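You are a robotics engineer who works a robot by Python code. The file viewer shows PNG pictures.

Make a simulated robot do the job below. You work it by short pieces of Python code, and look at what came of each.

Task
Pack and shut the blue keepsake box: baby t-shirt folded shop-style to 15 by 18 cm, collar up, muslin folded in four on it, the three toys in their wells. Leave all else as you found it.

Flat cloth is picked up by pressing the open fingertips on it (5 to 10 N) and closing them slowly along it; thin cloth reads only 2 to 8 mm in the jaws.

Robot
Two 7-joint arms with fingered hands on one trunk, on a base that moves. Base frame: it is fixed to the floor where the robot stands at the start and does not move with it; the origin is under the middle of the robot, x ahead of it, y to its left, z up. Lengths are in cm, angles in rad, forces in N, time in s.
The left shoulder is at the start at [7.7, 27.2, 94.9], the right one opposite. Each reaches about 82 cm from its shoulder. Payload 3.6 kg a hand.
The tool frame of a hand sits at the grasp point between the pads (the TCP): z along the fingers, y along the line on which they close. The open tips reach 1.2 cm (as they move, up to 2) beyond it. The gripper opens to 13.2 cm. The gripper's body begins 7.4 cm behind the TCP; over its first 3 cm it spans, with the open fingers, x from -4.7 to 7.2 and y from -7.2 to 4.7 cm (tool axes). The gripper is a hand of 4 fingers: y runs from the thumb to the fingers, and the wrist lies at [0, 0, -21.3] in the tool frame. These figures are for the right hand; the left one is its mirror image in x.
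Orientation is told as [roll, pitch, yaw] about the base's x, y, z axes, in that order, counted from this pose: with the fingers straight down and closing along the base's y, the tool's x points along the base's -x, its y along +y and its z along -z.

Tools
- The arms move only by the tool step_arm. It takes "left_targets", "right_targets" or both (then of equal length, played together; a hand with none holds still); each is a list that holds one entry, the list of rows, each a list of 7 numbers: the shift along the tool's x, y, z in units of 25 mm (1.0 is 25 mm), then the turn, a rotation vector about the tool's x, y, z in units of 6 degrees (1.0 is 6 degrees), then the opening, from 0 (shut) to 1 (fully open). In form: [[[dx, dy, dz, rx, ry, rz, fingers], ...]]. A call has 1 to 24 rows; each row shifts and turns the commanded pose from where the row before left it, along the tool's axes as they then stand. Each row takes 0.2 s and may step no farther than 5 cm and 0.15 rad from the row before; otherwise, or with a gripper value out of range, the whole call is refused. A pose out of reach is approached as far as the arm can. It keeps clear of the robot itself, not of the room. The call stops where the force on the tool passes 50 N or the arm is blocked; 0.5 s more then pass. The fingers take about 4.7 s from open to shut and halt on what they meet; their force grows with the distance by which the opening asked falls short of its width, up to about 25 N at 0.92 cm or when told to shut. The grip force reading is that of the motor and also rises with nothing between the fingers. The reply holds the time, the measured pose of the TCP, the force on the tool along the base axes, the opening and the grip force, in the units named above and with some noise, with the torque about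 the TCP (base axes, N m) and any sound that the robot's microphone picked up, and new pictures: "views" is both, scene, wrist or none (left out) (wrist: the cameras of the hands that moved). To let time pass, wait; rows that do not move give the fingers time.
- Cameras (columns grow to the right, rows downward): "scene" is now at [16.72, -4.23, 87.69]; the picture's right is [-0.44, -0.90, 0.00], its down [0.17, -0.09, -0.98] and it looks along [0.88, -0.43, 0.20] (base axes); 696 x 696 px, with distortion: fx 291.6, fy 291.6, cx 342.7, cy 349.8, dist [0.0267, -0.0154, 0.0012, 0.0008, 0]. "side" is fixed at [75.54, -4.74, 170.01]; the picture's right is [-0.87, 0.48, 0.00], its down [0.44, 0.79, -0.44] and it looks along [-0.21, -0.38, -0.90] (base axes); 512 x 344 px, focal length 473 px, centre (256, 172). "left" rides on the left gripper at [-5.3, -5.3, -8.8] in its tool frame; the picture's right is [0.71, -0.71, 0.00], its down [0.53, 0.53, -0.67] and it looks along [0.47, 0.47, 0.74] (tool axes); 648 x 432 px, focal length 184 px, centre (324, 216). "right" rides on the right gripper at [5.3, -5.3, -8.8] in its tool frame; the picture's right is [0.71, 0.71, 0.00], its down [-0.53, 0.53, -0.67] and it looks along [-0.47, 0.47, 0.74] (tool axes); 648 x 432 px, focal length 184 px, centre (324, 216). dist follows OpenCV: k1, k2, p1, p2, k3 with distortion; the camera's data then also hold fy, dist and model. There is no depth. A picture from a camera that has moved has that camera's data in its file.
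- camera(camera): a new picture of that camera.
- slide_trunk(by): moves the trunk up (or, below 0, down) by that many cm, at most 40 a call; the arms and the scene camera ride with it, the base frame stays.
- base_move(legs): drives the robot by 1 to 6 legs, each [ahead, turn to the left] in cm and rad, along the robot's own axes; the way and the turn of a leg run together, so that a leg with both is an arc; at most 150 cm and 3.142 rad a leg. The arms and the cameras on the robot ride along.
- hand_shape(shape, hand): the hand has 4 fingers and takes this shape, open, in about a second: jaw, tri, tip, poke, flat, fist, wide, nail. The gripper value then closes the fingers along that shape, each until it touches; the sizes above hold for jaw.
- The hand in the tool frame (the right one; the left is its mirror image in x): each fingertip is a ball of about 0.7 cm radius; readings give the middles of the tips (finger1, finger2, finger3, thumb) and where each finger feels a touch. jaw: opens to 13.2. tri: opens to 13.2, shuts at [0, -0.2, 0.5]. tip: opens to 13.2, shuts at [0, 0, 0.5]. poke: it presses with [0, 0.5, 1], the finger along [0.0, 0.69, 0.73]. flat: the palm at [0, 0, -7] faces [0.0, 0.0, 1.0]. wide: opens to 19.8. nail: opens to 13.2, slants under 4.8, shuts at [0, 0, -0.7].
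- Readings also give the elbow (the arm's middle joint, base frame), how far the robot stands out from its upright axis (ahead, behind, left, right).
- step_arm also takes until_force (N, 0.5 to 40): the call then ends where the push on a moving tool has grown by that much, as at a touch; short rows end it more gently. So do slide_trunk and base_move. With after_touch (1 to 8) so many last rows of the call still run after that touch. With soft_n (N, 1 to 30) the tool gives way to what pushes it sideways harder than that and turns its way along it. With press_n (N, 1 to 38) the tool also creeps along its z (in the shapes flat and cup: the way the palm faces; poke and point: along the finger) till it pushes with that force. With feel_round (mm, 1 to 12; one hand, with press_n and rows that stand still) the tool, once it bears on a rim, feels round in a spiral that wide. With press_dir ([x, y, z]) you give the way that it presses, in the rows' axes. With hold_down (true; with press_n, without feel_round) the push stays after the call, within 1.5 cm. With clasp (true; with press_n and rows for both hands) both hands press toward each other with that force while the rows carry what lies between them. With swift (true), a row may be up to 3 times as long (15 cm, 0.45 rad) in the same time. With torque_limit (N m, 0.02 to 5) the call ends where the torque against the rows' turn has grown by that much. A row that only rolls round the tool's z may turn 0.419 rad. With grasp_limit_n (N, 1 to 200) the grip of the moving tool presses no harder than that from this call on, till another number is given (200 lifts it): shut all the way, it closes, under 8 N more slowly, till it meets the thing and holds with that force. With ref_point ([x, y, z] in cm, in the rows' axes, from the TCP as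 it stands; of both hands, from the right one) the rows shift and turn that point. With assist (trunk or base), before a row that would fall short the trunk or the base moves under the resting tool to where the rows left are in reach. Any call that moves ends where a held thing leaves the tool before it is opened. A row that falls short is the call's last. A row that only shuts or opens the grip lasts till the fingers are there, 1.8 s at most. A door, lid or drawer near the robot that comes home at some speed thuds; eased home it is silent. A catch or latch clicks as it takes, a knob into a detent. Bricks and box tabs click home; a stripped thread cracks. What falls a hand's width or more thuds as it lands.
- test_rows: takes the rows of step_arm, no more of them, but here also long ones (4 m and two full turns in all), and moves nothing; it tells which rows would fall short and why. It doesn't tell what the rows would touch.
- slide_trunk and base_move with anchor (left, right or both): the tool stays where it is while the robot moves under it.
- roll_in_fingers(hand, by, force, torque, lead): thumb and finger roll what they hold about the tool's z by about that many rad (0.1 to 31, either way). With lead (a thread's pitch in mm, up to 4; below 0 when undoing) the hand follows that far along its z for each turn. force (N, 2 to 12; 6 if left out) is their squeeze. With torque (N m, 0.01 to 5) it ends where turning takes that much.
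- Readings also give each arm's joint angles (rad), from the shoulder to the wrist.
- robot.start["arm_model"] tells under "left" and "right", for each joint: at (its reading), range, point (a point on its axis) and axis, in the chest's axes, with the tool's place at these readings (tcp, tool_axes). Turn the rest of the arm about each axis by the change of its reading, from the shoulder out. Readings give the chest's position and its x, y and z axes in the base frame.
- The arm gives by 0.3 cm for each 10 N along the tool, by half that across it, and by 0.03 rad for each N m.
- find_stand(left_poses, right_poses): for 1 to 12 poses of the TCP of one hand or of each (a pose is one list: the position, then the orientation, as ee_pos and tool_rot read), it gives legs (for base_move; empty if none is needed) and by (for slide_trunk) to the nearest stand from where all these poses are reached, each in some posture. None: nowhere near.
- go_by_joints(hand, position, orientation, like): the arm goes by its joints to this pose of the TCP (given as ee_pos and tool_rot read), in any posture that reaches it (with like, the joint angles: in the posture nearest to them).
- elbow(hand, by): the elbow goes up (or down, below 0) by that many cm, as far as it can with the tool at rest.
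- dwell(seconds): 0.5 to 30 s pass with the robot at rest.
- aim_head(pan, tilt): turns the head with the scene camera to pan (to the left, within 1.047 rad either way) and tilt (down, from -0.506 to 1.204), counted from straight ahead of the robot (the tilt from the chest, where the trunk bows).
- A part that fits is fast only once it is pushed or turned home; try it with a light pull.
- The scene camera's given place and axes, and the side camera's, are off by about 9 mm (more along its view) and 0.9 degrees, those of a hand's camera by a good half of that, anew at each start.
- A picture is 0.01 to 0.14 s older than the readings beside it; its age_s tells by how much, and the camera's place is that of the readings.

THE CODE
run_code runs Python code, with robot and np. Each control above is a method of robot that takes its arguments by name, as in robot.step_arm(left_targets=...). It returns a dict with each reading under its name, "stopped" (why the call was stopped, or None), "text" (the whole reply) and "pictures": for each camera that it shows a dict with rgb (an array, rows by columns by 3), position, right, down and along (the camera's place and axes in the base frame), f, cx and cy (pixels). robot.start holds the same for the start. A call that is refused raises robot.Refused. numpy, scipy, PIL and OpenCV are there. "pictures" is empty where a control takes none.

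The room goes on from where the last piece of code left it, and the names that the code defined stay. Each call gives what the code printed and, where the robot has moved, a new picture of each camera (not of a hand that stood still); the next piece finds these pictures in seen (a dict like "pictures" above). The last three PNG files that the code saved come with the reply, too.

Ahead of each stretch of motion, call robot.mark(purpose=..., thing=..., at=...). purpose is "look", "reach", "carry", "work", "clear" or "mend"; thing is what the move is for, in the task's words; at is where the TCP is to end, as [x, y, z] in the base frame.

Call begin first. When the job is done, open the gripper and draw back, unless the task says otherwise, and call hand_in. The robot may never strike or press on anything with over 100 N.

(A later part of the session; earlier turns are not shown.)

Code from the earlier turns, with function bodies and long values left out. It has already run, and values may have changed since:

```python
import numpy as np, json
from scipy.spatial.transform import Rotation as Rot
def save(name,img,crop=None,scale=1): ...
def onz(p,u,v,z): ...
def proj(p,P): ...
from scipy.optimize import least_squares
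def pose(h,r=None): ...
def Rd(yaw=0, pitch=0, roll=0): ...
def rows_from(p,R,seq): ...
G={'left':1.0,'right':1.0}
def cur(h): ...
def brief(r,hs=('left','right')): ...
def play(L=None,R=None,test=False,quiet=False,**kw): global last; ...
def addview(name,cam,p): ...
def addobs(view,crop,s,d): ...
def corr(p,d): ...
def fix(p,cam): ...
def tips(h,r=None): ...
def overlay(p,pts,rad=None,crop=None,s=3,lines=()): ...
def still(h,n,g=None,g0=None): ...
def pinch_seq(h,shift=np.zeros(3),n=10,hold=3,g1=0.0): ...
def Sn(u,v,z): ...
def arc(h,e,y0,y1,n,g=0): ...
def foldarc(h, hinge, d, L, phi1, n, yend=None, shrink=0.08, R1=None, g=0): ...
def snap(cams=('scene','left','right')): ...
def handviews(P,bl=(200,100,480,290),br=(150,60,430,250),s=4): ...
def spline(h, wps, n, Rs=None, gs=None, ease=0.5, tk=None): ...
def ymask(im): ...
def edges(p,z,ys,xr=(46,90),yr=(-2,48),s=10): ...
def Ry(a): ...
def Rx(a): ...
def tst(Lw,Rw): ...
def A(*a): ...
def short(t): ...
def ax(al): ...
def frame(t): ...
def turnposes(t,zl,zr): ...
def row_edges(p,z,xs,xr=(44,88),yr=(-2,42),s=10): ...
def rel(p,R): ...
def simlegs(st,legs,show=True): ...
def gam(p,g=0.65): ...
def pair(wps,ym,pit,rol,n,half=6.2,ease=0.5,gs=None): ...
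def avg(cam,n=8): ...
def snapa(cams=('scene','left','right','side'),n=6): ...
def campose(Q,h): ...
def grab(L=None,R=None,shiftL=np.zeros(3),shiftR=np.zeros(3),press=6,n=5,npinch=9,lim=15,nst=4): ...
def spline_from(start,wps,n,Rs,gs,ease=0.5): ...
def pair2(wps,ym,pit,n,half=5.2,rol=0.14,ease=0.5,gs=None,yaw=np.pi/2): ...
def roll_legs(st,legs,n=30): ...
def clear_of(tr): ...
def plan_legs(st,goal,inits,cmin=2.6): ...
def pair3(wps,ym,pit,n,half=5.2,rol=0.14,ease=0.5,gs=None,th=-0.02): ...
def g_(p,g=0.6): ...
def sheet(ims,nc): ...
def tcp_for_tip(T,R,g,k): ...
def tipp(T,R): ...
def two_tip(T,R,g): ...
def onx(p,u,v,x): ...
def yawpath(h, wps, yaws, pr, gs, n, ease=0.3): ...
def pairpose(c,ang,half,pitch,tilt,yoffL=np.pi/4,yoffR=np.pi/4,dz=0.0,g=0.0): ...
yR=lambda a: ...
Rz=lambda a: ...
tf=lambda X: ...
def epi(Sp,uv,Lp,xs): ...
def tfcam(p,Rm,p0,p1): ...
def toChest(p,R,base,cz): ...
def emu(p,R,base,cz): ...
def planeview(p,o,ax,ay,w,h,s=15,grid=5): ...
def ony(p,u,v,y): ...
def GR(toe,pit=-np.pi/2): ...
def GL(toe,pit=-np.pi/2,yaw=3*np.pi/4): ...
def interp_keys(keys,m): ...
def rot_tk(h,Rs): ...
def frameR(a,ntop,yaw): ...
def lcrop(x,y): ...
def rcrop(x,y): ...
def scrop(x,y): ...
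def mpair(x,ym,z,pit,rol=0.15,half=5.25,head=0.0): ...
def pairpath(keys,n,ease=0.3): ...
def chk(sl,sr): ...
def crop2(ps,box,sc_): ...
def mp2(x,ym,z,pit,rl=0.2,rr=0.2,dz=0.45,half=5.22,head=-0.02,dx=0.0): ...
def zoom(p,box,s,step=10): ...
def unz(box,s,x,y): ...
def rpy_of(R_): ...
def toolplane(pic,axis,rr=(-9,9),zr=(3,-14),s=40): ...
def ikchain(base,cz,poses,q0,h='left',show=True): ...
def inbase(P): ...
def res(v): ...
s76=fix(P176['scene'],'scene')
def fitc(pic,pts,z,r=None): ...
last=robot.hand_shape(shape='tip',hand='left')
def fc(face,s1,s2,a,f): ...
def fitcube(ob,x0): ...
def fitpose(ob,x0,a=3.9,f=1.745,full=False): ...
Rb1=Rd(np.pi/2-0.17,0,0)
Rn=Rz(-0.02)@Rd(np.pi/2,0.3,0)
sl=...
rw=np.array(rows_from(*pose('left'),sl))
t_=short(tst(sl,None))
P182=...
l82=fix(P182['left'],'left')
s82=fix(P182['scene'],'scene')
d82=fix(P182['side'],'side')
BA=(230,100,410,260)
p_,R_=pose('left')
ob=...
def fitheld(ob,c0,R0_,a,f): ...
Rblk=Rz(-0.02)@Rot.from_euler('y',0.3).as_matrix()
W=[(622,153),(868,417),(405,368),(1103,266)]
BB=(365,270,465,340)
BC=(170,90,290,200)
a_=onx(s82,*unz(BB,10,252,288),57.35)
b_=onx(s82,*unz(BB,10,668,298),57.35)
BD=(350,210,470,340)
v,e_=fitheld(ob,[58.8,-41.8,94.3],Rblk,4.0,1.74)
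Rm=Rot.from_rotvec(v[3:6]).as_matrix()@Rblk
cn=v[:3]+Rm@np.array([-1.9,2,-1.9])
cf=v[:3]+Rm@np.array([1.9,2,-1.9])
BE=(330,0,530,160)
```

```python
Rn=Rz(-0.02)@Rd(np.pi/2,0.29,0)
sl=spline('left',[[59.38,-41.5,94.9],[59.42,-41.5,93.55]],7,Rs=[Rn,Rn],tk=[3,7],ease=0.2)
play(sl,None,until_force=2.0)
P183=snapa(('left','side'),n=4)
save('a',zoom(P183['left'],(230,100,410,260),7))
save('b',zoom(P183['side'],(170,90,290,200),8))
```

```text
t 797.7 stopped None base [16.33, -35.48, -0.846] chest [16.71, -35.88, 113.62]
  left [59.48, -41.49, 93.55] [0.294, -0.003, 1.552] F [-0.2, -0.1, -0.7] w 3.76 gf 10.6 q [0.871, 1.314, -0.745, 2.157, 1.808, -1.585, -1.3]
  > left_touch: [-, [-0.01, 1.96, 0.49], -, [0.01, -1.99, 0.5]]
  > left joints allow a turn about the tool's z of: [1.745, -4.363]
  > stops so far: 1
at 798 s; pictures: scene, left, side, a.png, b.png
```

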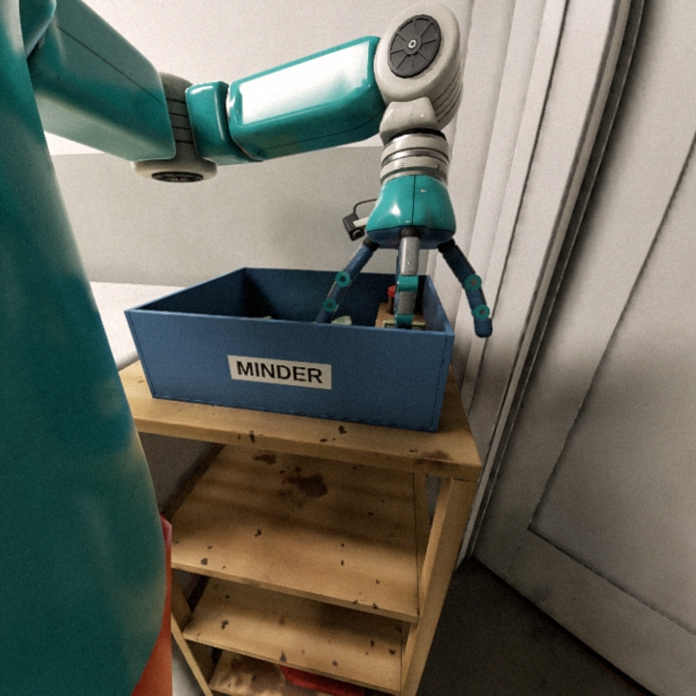

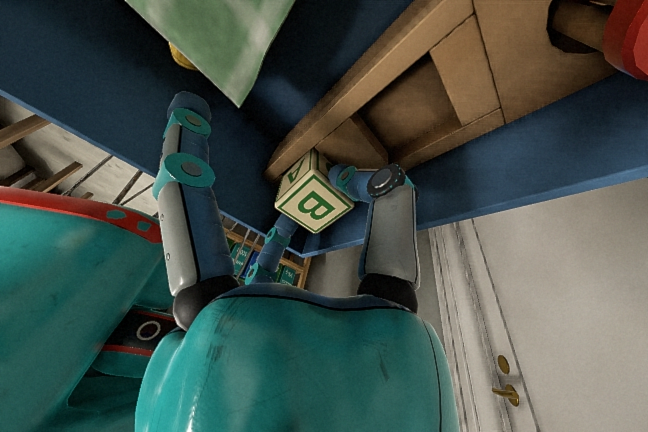

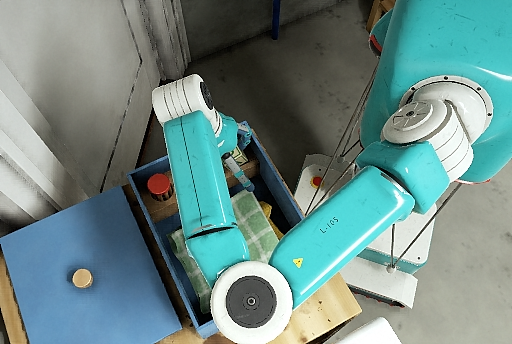

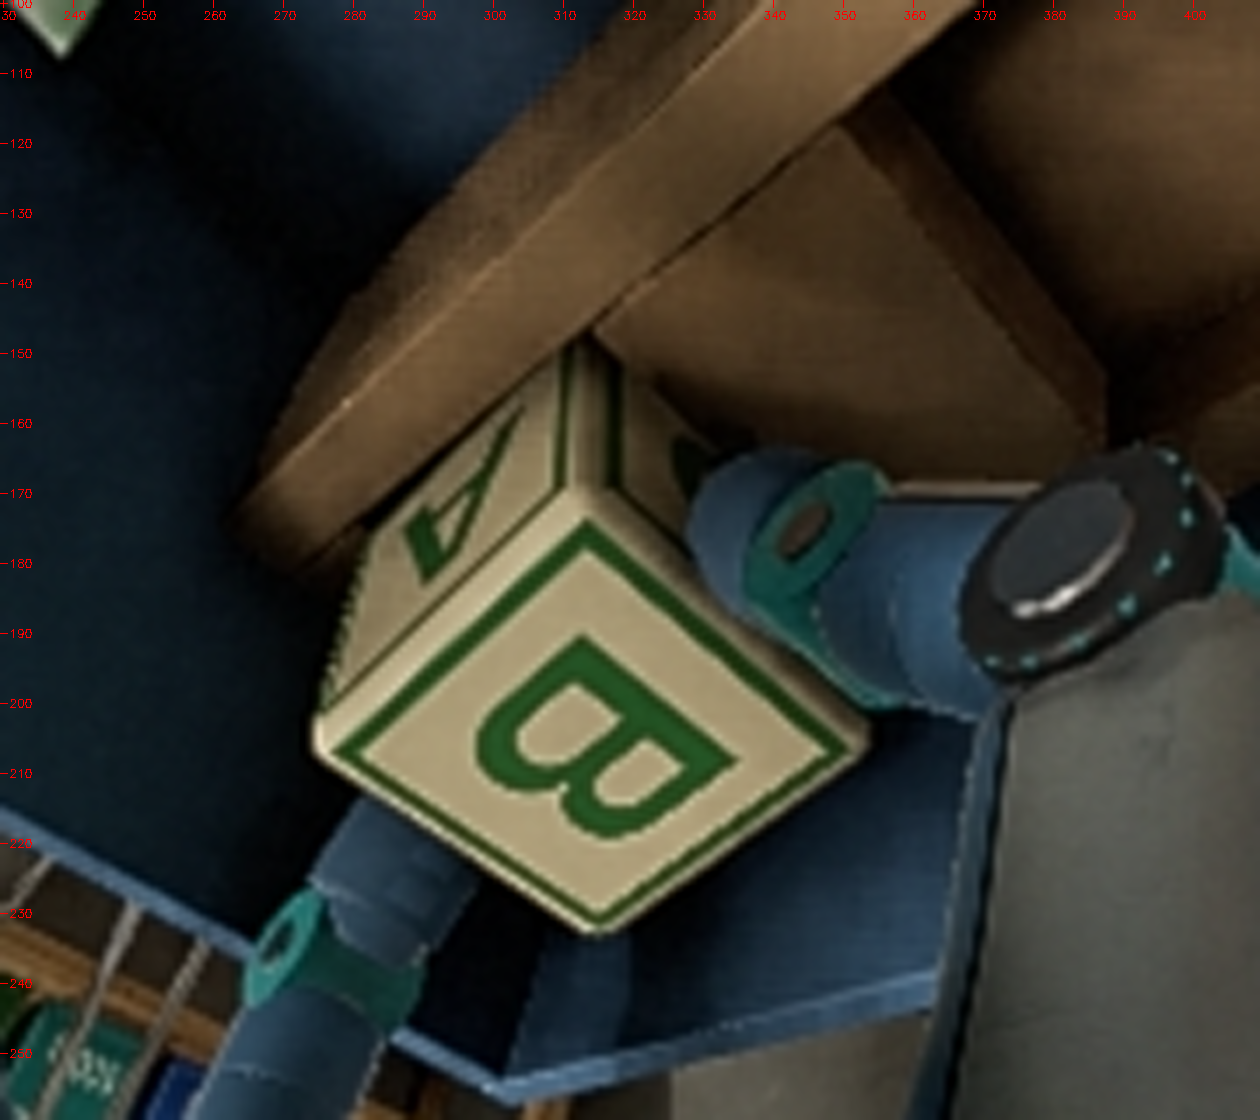

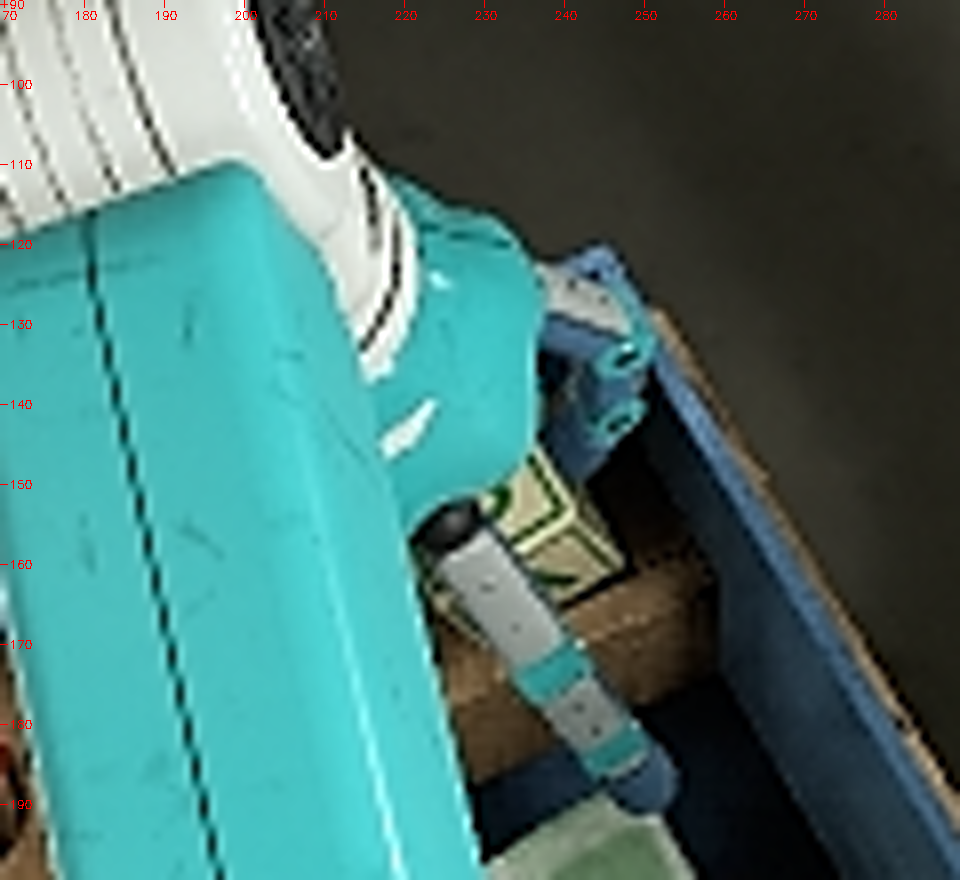

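```python
robot.mark(purpose='clear',thing='toy block',at=[60.3,-41,98.5])
p_,R_,_=cur('left')
play([(p_,R_,0.335),(p_,R_,0.345),(p_+[0,0,0.15],R_,0.35),(p_+[-0.1,0,0.7],R_,0.36),(p_+[-0.1,0,1.6],R_,0.38),(p_+[0.2,0.2,3.2],R_,0.4),(p_+[0.9,0.8,4.8],R_,0.42)],None)
P184=snapa(('left','side'),n=4)
save('a',zoom(P184['left'],(230,80,410,240),7))
save('b',zoom(P184['side'],(170,90,290,200),8))
```

```text
t 800.2 stopped None base [16.33, -35.48, -0.846] chest [16.7, -35.89, 113.62]
  left [60.26, -40.68, 98.37] [0.294, -0.003, 1.554] F [0.0, 0.0, -0.7] w 5.52 gf 0.1 q [0.935, 1.374, -0.675, 2.145, 1.932, -1.658, -1.306]
  > left joints allow a turn about the tool's z of: [1.745, -4.363]
  > stops so far: 1
at 800 s; pictures: scene, left, side, a.png, b.png
```

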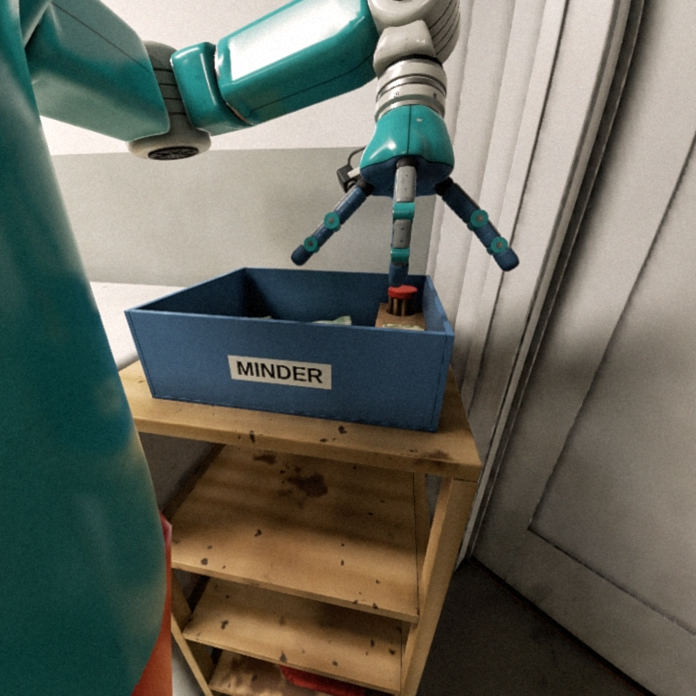

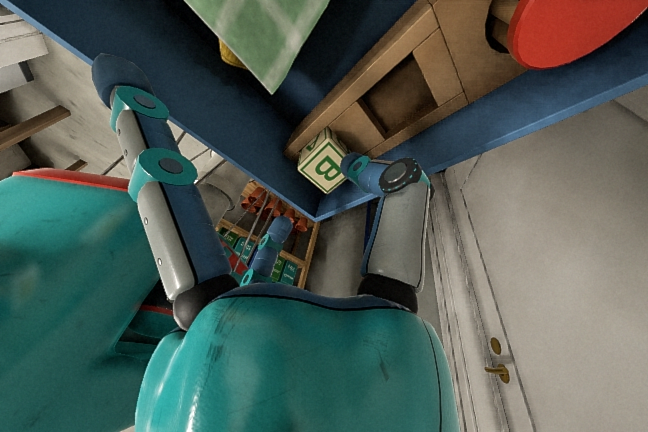

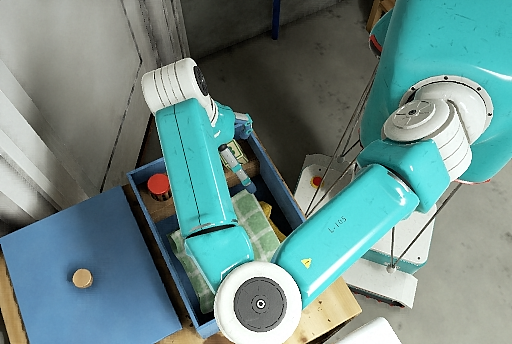

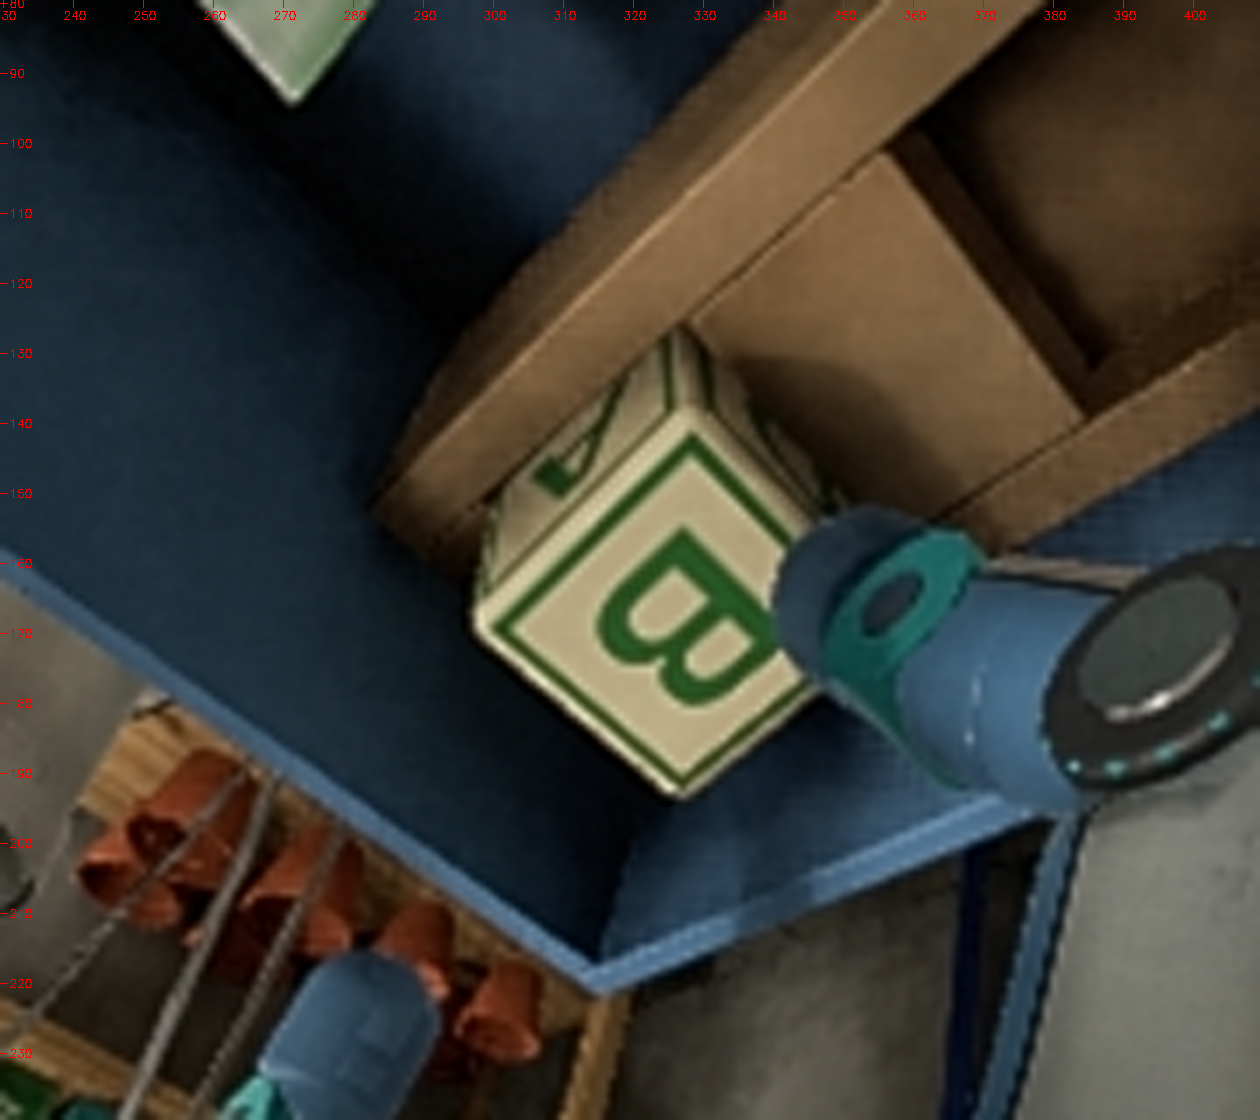

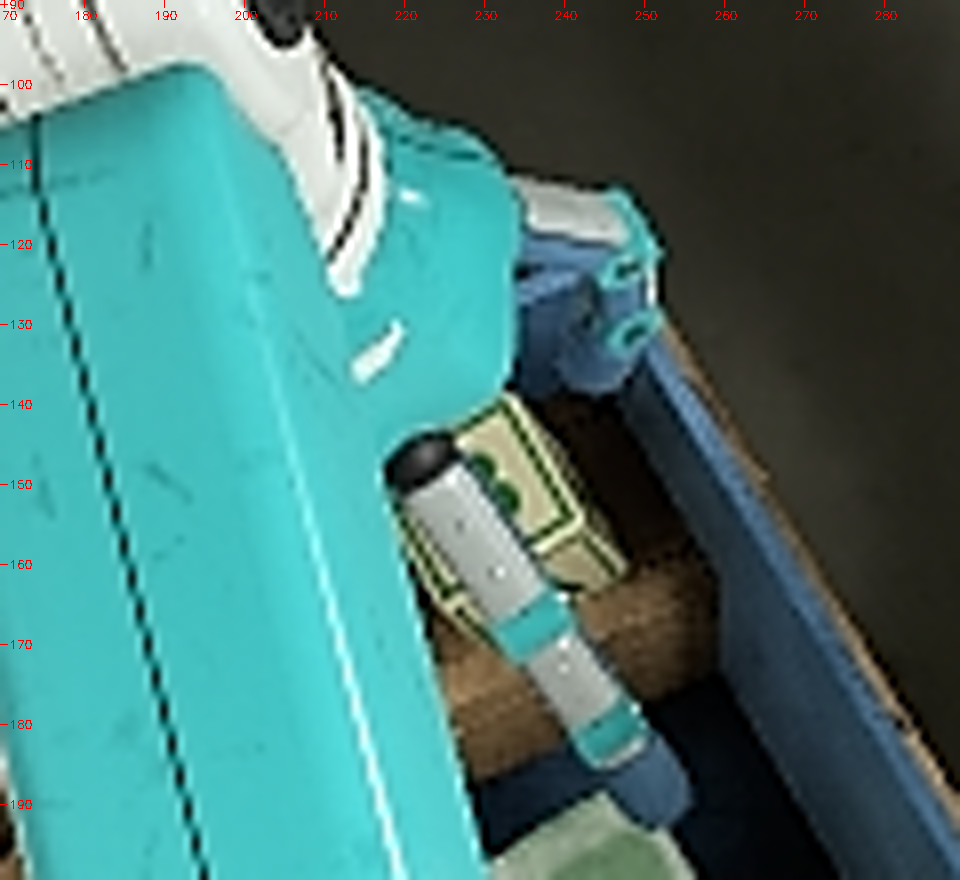

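```python
l84=fix(P184['left'],'left'); d84=fix(P184['side'],'side'); BA=(230,80,410,240)
ob=[(l84,unz(BA,7,*q),k) for q,k in [((692,432),('T',1,1)),((491,627),('T',-1,1)),((681,789),('T',-1,-1)),((674,411),('+y',1,1)),((483,598),('+y',-1,1)),((707,410),('+x',1,1))]]
v,e_=fitheld(ob,[58.8,-41.6,91.3],Rblk,4.0,1.745); print(np.array2string(v,precision=3),e_)
Rm=Rot.from_rotvec(v[3:6]).as_matrix()@Rblk; print('tilt',Rm[:,2].round(3))
for nme,c in (('near-bottom',[-2,0,-2]),('far-bottom',[2,0,-2]),('near-top',[-2,0,2]),('far-top',[2,0,2])): print(nme,(v[:3]+Rm@np.array(c)).round(2))
```

```text
[ 58.786 -41.568  91.254  -0.03   -0.029   0.008] 0.26274864988638635
tilt [0.27 0.03 0.96]
near-bottom [ 56.32 -41.58  89.86]
far-bottom [ 60.18 -41.66  88.79]
near-top [ 57.39 -41.48  93.71]
far-top [ 61.25 -41.56  92.65]
at 800 s; pictures: none, as the robot has not moved
```

```python
Rp=Rz(-0.02)@Rd(np.pi/2,0.2,0)
ft=np.array(last['left_fingertips'][1],float); print(ft)
def tcp_for(ball): return np.array(ball,float)-Rp@ft
robot.mark(purpose='work',thing='toy block',at=[float(x) for x in tcp_for([57.4,-41.55,93.4])])
sl=spline('left',[tcp_for([58.4,-41.5,96.0]),tcp_for([58.38,-41.52,94.6])],5,Rs=[Rp,Rp],tk=[3,5],ease=0.3)
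play(sl,None,quiet=True)
g=G['left']
sl=[(tcp_for(b_),Rp,g) for b_ in ([58.36,-41.53,94.25],[58.3,-41.53,93.98],[58.05,-41.54,93.8],[57.8,-41.55,93.64],[57.58,-41.55,93.49],[57.42,-41.55,93.35],[57.4,-41.55,93.3])]
play(sl,None,until_force=6)
print(last['left_fingertips'])
P185=snapa(('left','side'),n=4)
save('a',zoom(P185['left'],(200,110,380,270),7))
save('b',zoom(P185['side'],(170,90,290,200),8))
```

```text
[-0.05  3.49  0.51]
t 803.6 stopped None base [16.33, -35.48, -0.846] chest [16.7, -35.87, 113.69]
  left [60.91, -41.7, 93.34] [0.206, 0.0, 1.55] F [1.7, 0.1, 4.8] w 5.54 gf 0.1 q [0.897, 1.319, -0.773, 2.166, 1.731, -1.592, -1.293]
  > left_touch: [-, [-0.23, 3.19, 1.22], -, -]
  > left joints allow a turn about the tool's z of: [1.745, -4.189]
  > stops so far: 1
[[-9.63, 0.07, -0.91], [0.04, 3.33, 0.46], [9.55, 0.01, -0.87], [0.07, -3.47, 0.54]]
at 804 s; pictures: scene, left, side, a.png, b.png
```

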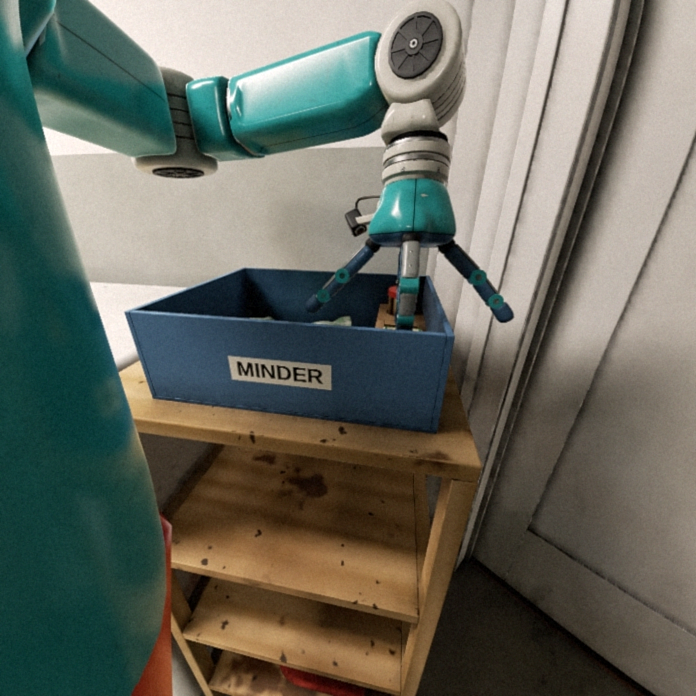

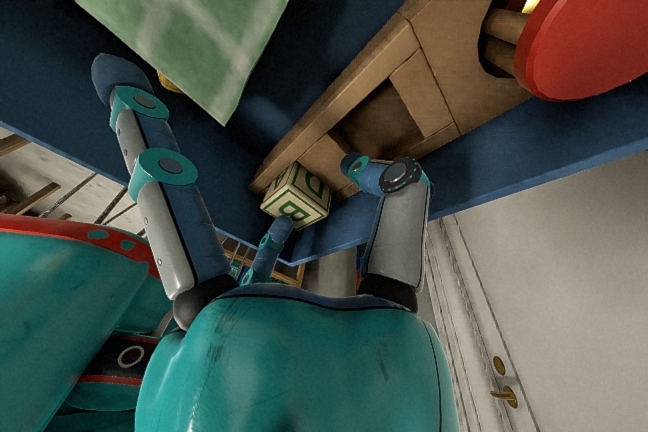

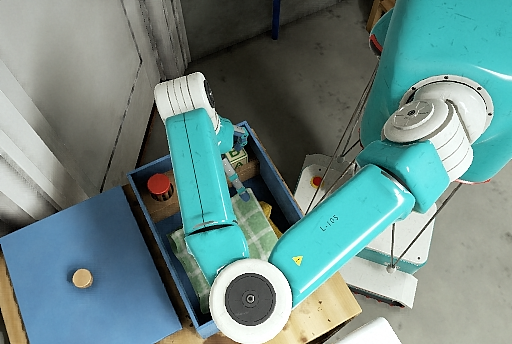

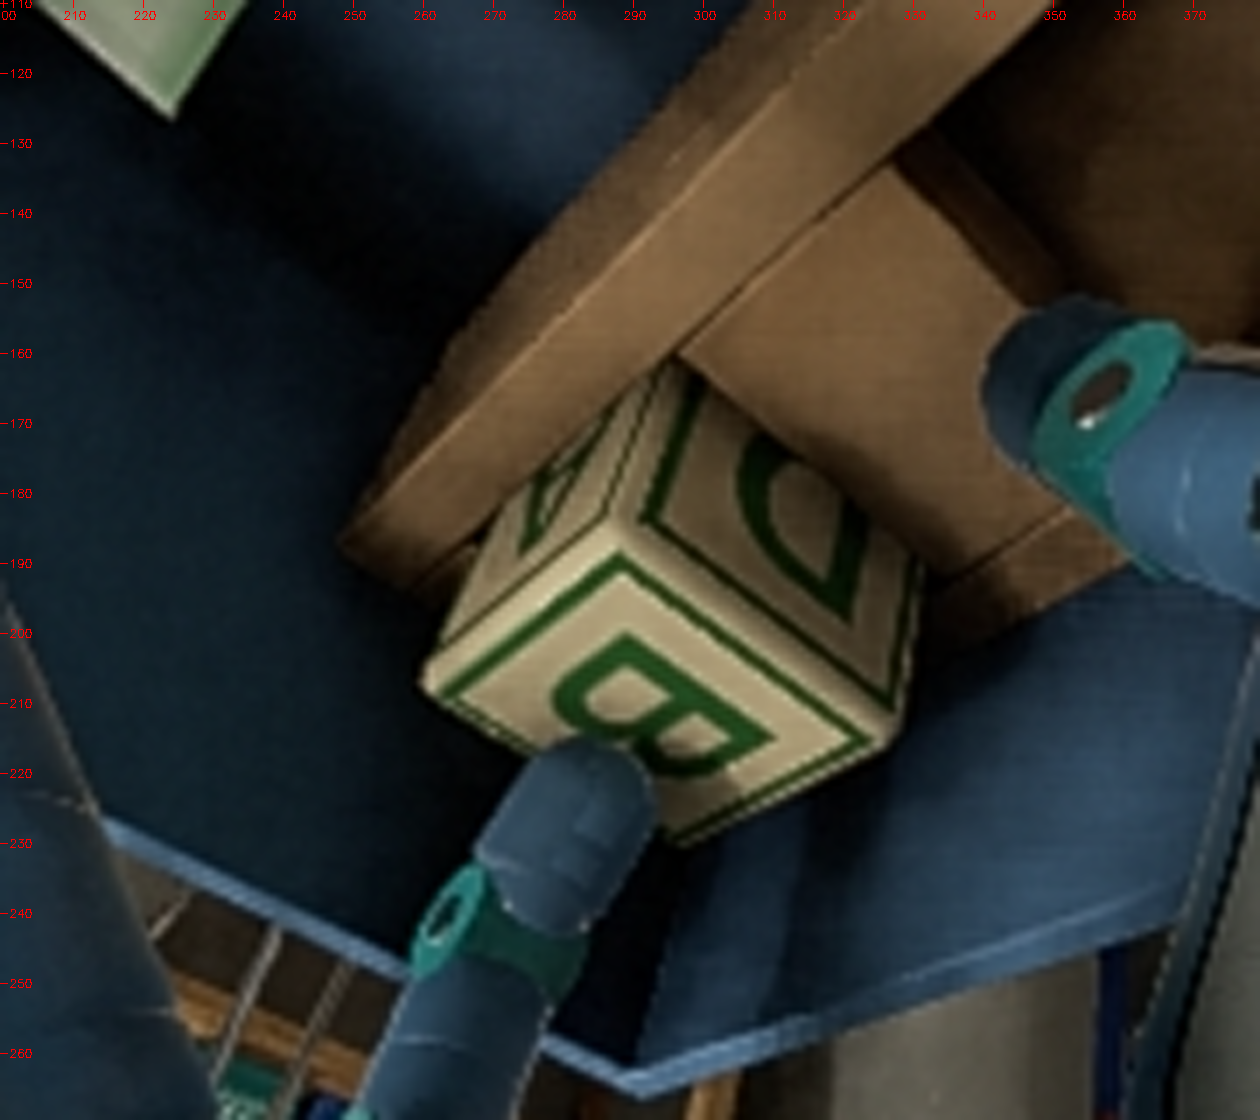

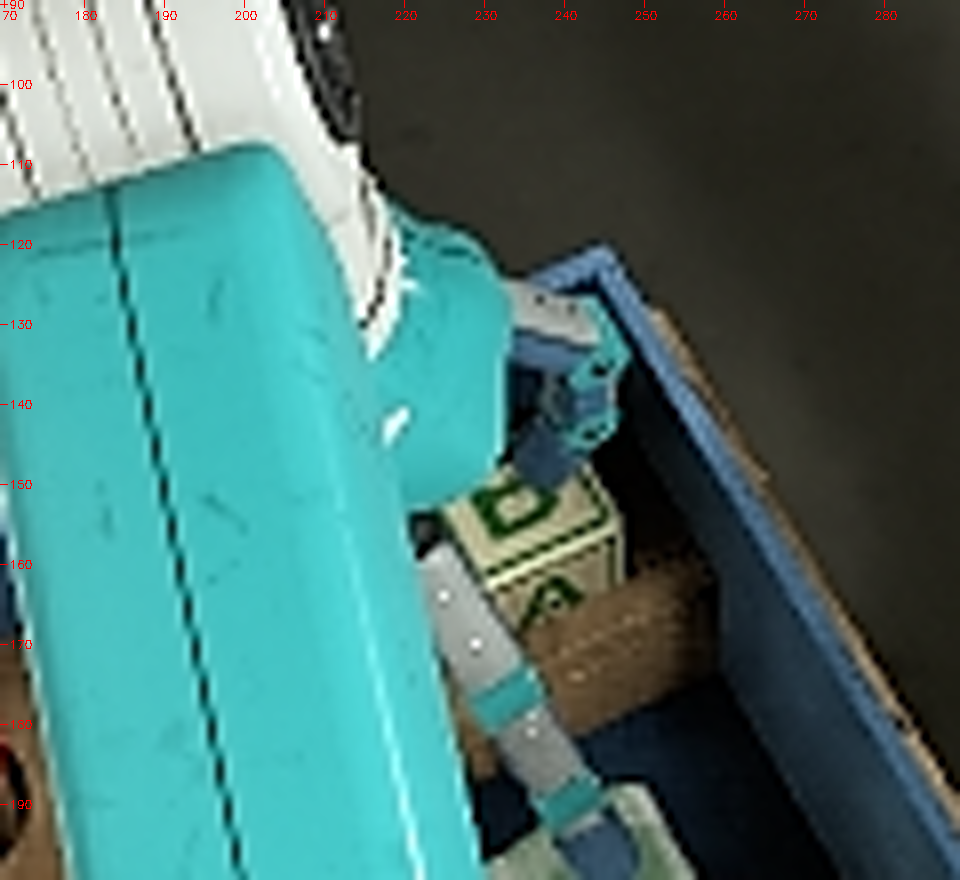

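```python
l85=fix(P185['left'],'left'); BA=(200,110,380,270)
ob=[(l85,unz(BA,7,*q),k) for q,k in [((620,551),('T',1,1)),((438,697),('T',-1,1)),((678,846),('T',-1,-1)),((873,740),('T',1,-1)),((608,517),('+y',1,1)),((440,648),('+y',-1,1)),((638,518),('+x',1,1)),((892,714),('+x',-1,1))]]
v,e_=fitheld(ob,[58.4,-41.6,90.8],Rz(-0.02),4.0,1.745); print(np.array2string(v,precision=3),e_)
p_,R_,g=cur('left')
for yw in (np.pi/2-0.26,np.pi-0.26):
    Rb2=Rd(yw,0,0)
    sl=spline('left',[p_+[0.2,0.2,2.5],[64,-38.5,99],[77,-26,100.5],[89.5,-14.8,97.5],[92.08,-12.75,92.2]],24,Rs=[Rp,Rd(np.pi/2+(yw-np.pi/2)*0.1,0.15,0),Rd(np.pi/2+(yw-np.pi/2)*0.5,0.05,0),Rd(np.pi/2+(yw-np.pi/2)*0.92,0,0),Rb2],gs=[0.42]*5,tk=[2.5,6,12.5,19.5,24],ease=0.25)
    ex=sl[:-1]+[(np.array([92.08,-12.75,88.6]),Rb2,0.4)]
    t_=short(tst(ex,None)); print(yw,t_)
    if 'every row' in t_ and abs(v[4])<0.06:
        robot.mark(purpose='reach',thing='toy block',at=[92.08,-12.75,88.6])
        play(sl,None)
        P186=snapa(('left','side'),n=4)
        save('a',zoom(P186['left'],(220,100,420,270),6)); save('b',zoom(P186['side'],(130,110,300,230),6))
        break
```

```text
[ 58.43  -41.632  90.746  -0.018  -0.01    0.001] 0.668647449275538
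1.3107963267948965 every row is in reach
t 808.9 stopped None base [16.33, -35.48, -0.846] chest [16.69, -35.87, 113.69]
  left [92.12, -12.67, 92.16] [-0.003, -0.003, 1.316] F [-0.2, -0.1, -0.2] w 5.56 gf 0.0 q [0.497, 1.77, -0.796, 1.21, 1.892, -1.33, -2.93]
  > left joints allow a turn about the tool's z of: [0.0, -5.934]
  > stops so far: 1
at 809 s; pictures: scene, left, side, a.png, b.png
```

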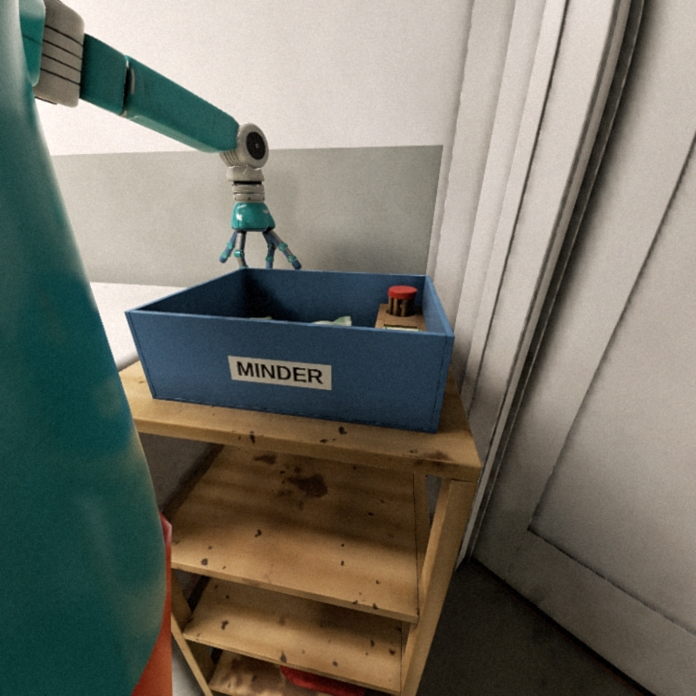

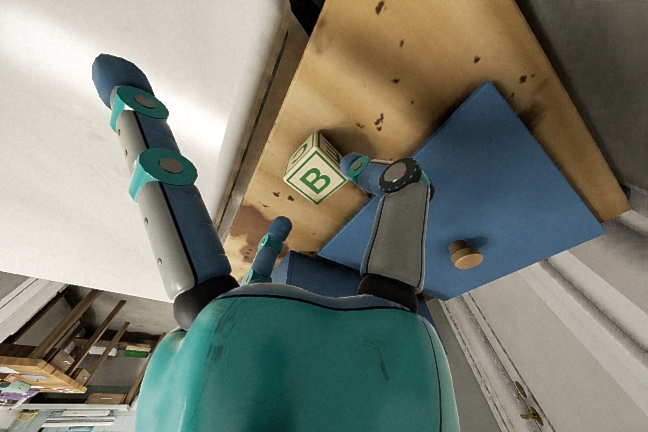

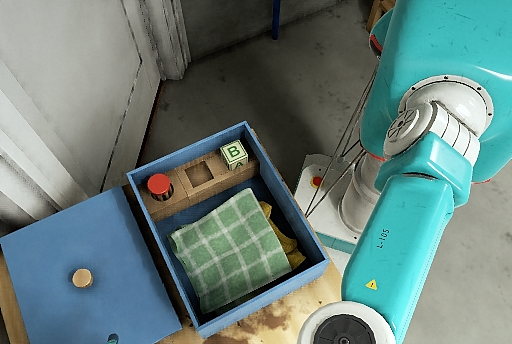

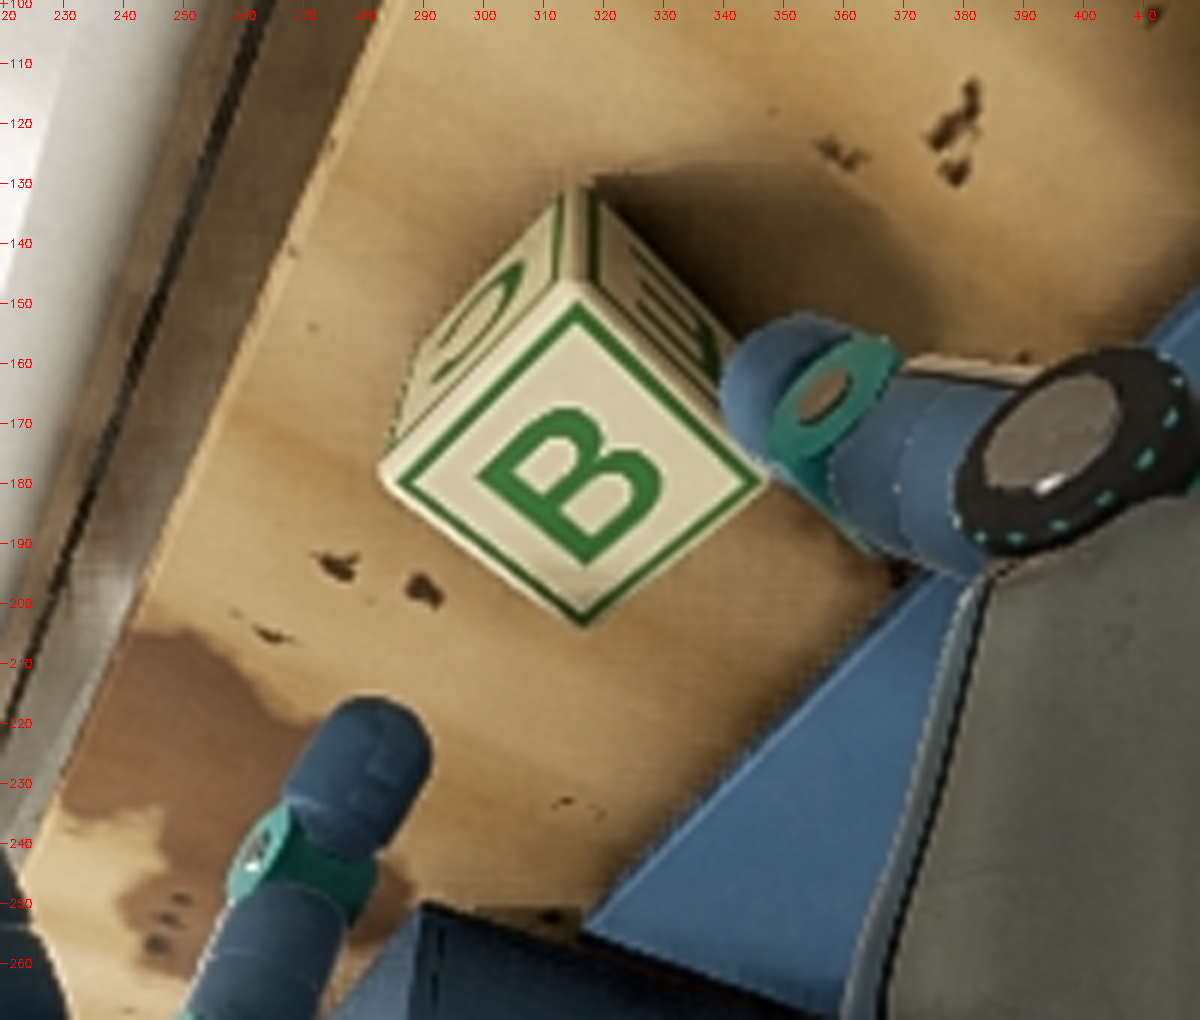

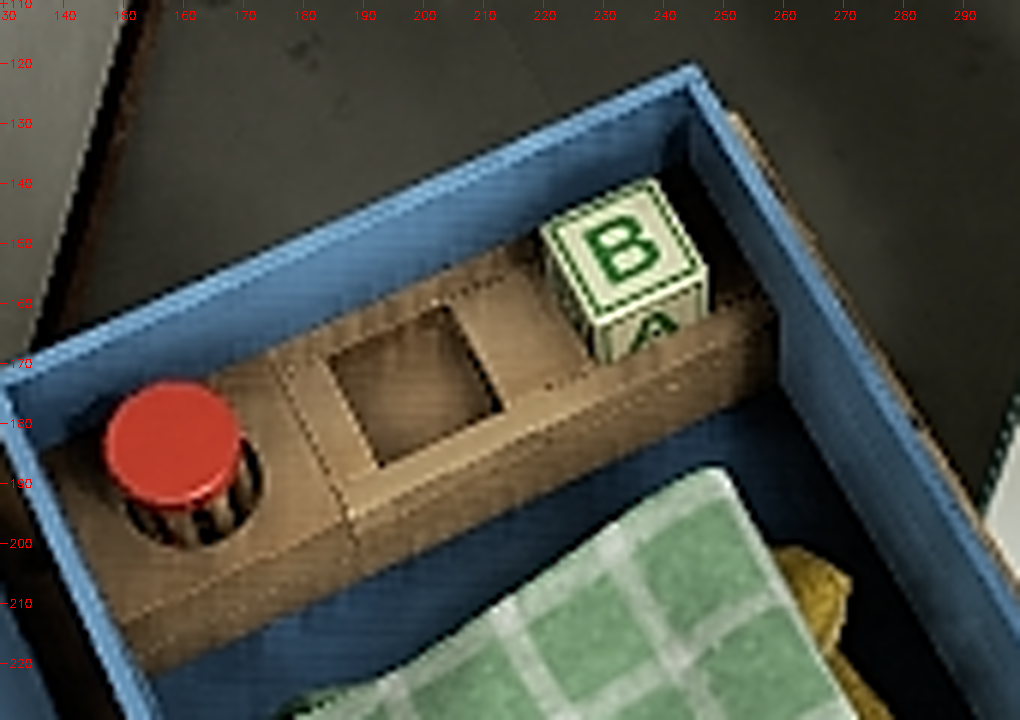

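```python
l86=fix(P186['left'],'left'); BA=(220,100,420,270)
ob=[(l86,unz(BA,6,*q),k) for q,k in [((577,301),('T',1,1)),((396,481),('T',-1,1)),((583,627),('T',-1,-1)),((767,481),('T',1,-1)),((560,279),('+y',1,1)),((566,187),('+y',1,-1)),((590,280),('+x',1,1)),((588,184),('+x',1,-1))]]
c_=fitpose(ob,[92,-12.7,86.8,-0.26],a=4.0,f=1.745)
c2=c_
assert abs(c_[0]-92.1)<0.5 and abs(c_[1]+12.7)<0.5 and abs(c_[3]+0.26)<0.04
Rb2=Rd(np.pi/2+max(c_[3],-0.26),0,0); pg=np.array([c_[0]-0.06,c_[1]-0.04,88.62])
sl=spline('left',[pg+[0,0,1.2],pg,pg+[0,0,0.0001],pg],10,Rs=[Rb2]*4,gs=[0.40,0.37,0.28,0.0],tk=[3,6,7.5,10],ease=0.0)
sl=sl+[(pg,Rb2,0.0)]*2
t_=short(tst(sl,None)); print(t_)
if 'every row' in t_:
    play(sl,None,grasp_limit_n=10); print(last['left_fingertips'])
    P187=snapa(('left',),n=4)
    save('a',zoom(P187['left'],(220,100,420,270),6))
```

```text
[ 92.17  -12.743  86.964  -0.247] 0.42
every row is in reach
t 812.4 stopped None base [16.33, -35.48, -0.846] chest [16.71, -35.86, 113.69]
  left [92.09, -12.87, 88.64] [-0.005, -0.002, 1.314] F [-0.1, -0.2, -0.2] w 3.84 gf 9.8 q [0.463, 1.719, -0.81, 1.203, 1.873, -1.264, -2.923]
  > left_mean force: [-0.17, -0.27, -0.06]
  > left_touch: [-, [0.07, 1.9, 0.39], -, [0.06, -2.14, 0.43]]
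  > right_mean force: [0.81, -0.07, -1.04]
  > left joints allow a turn about the tool's z of: [0.0, -5.934]
  > stops so far: 1
[[-8.14, -0.05, 0.11], [0.02, 2.3, 0.4], [7.79, 0.02, 0.29], [-0.03, -2.44, 0.38]]
at 812 s; pictures: scene, left, side, a.png
```

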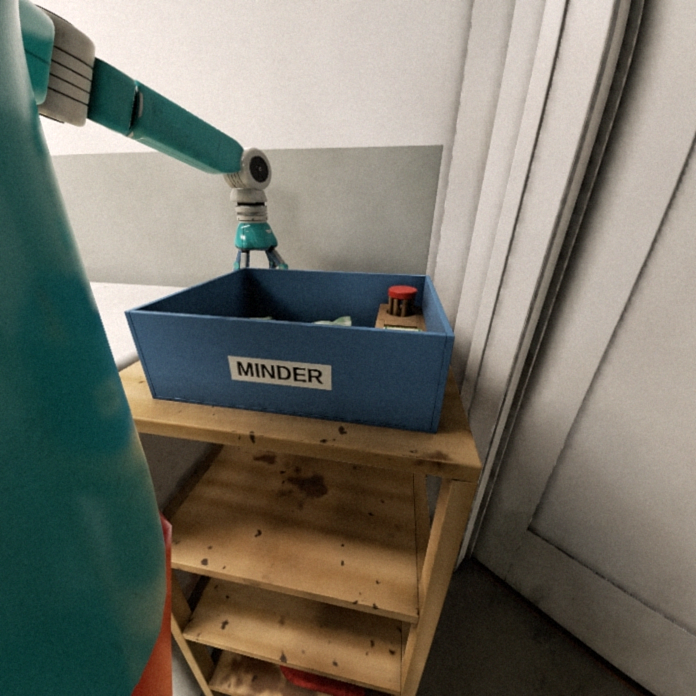

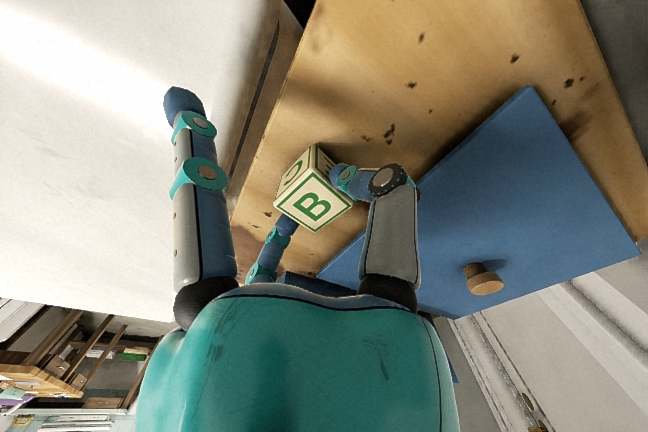

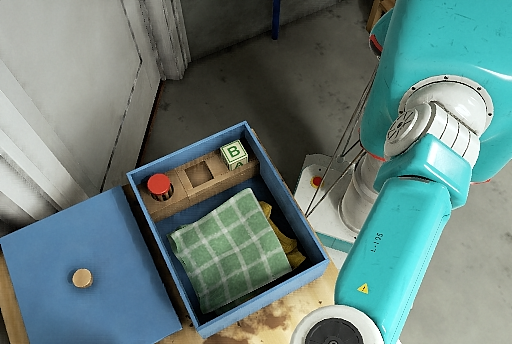

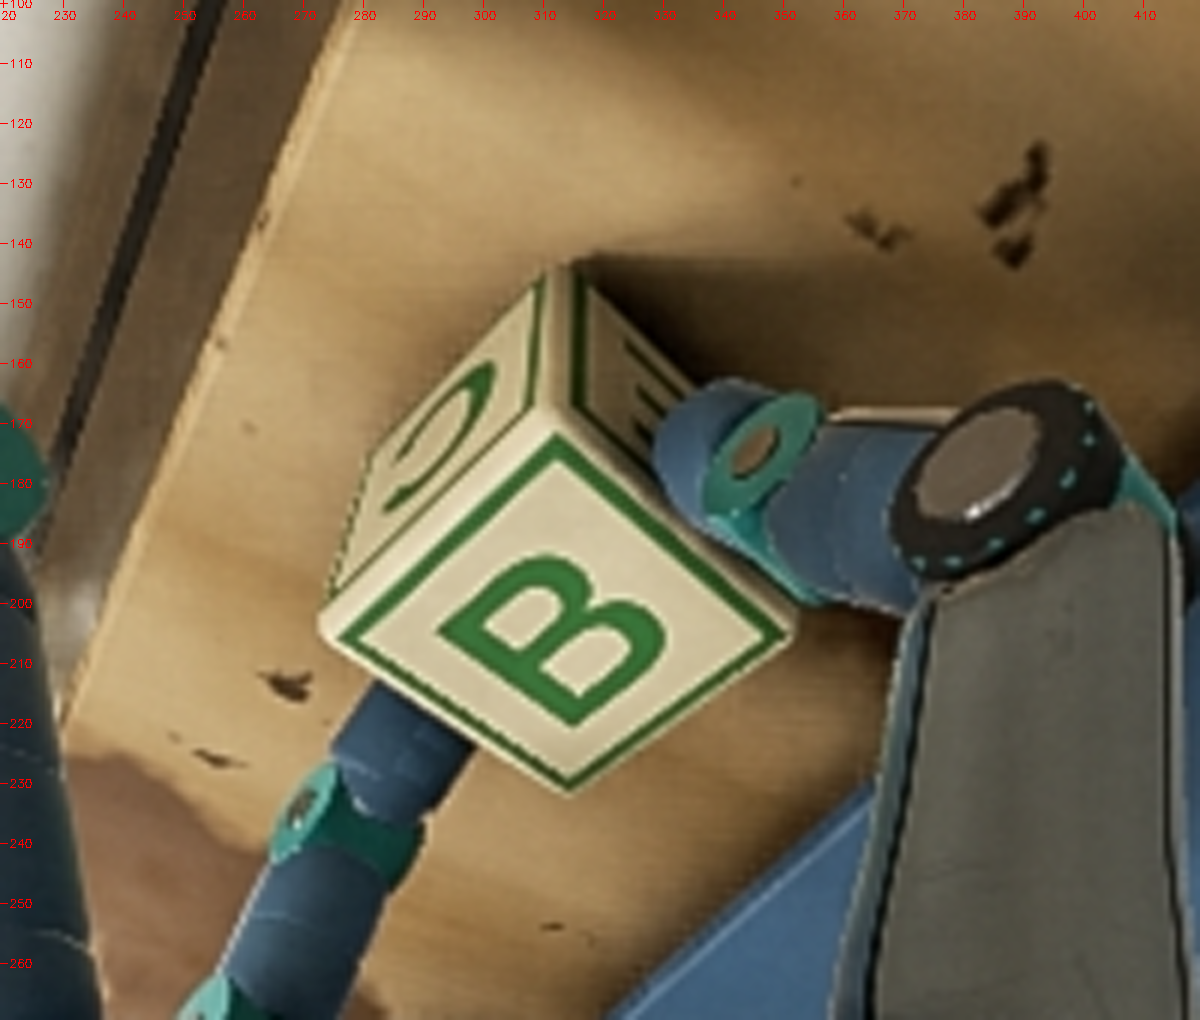

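```python
G['left']=0.0
Rm2=Rd(np.pi/2-0.03,0,0)
sl=spline('left',[[91.8,-13.2,93.0],[87,-19,100.0],[76,-31.5,101.3],[67.0,-40.6,99.6],[65.8,-41.8,95.2]],22,Rs=[Rd(np.pi/2-0.22,0,0),Rd(np.pi/2-0.15,0,0),Rd(np.pi/2-0.08,0,0),Rm2,Rm2],tk=[3.5,8,13,17.5,22],ease=0.3)
rw=np.array(rows_from(*pose('left'),sl)); print((np.linalg.norm(rw[:,:3],axis=1)*2.5).round(1))
t_=short(tst(sl,None)); print(t_)
if 'every row' in t_:
    robot.mark(purpose='carry',thing='toy block',at=[65.8,-41.8,92.7])
    play(sl,None); print(last['left_fingertips'])
    P188=snapa(('left','scene','side'),n=4)
    save('a',zoom(P188['left'],(230,100,410,260),7))
    save('b',zoom(P188['scene'],(365,270,465,340),10))
```

```text
[0.8 1.  1.1 1.2 1.6 2.4 2.9 2.9 2.8 3.7 4.3 4.3 3.8 4.  3.8 2.9 1.4 0.9 0.9 1.  0.9 0.9]
every row is in reach
t 817.3 stopped None base [16.33, -35.49, -0.846] chest [16.71, -35.89, 113.65]
  left [65.91, -41.92, 95.37] [0.003, 0.004, 1.547] F [0.0, -0.4, -0.8] w 3.84 gf 9.5 q [0.944, 1.34, -0.747, 2.142, 1.597, -1.681, -1.328]
  > left_touch: [-, [-0.01, 1.9, 0.37], -, [-0.04, -2.11, 0.45]]
  > left joints allow a turn about the tool's z of: [1.571, -4.189]
  > stops so far: 1
[[-8.14, -0.05, 0.11], [0.02, 2.3, 0.4], [7.54, 0.03, 0.35], [-0.03, -2.44, 0.38]]
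at 817 s; pictures: scene, left, side, a.png, b.png
```

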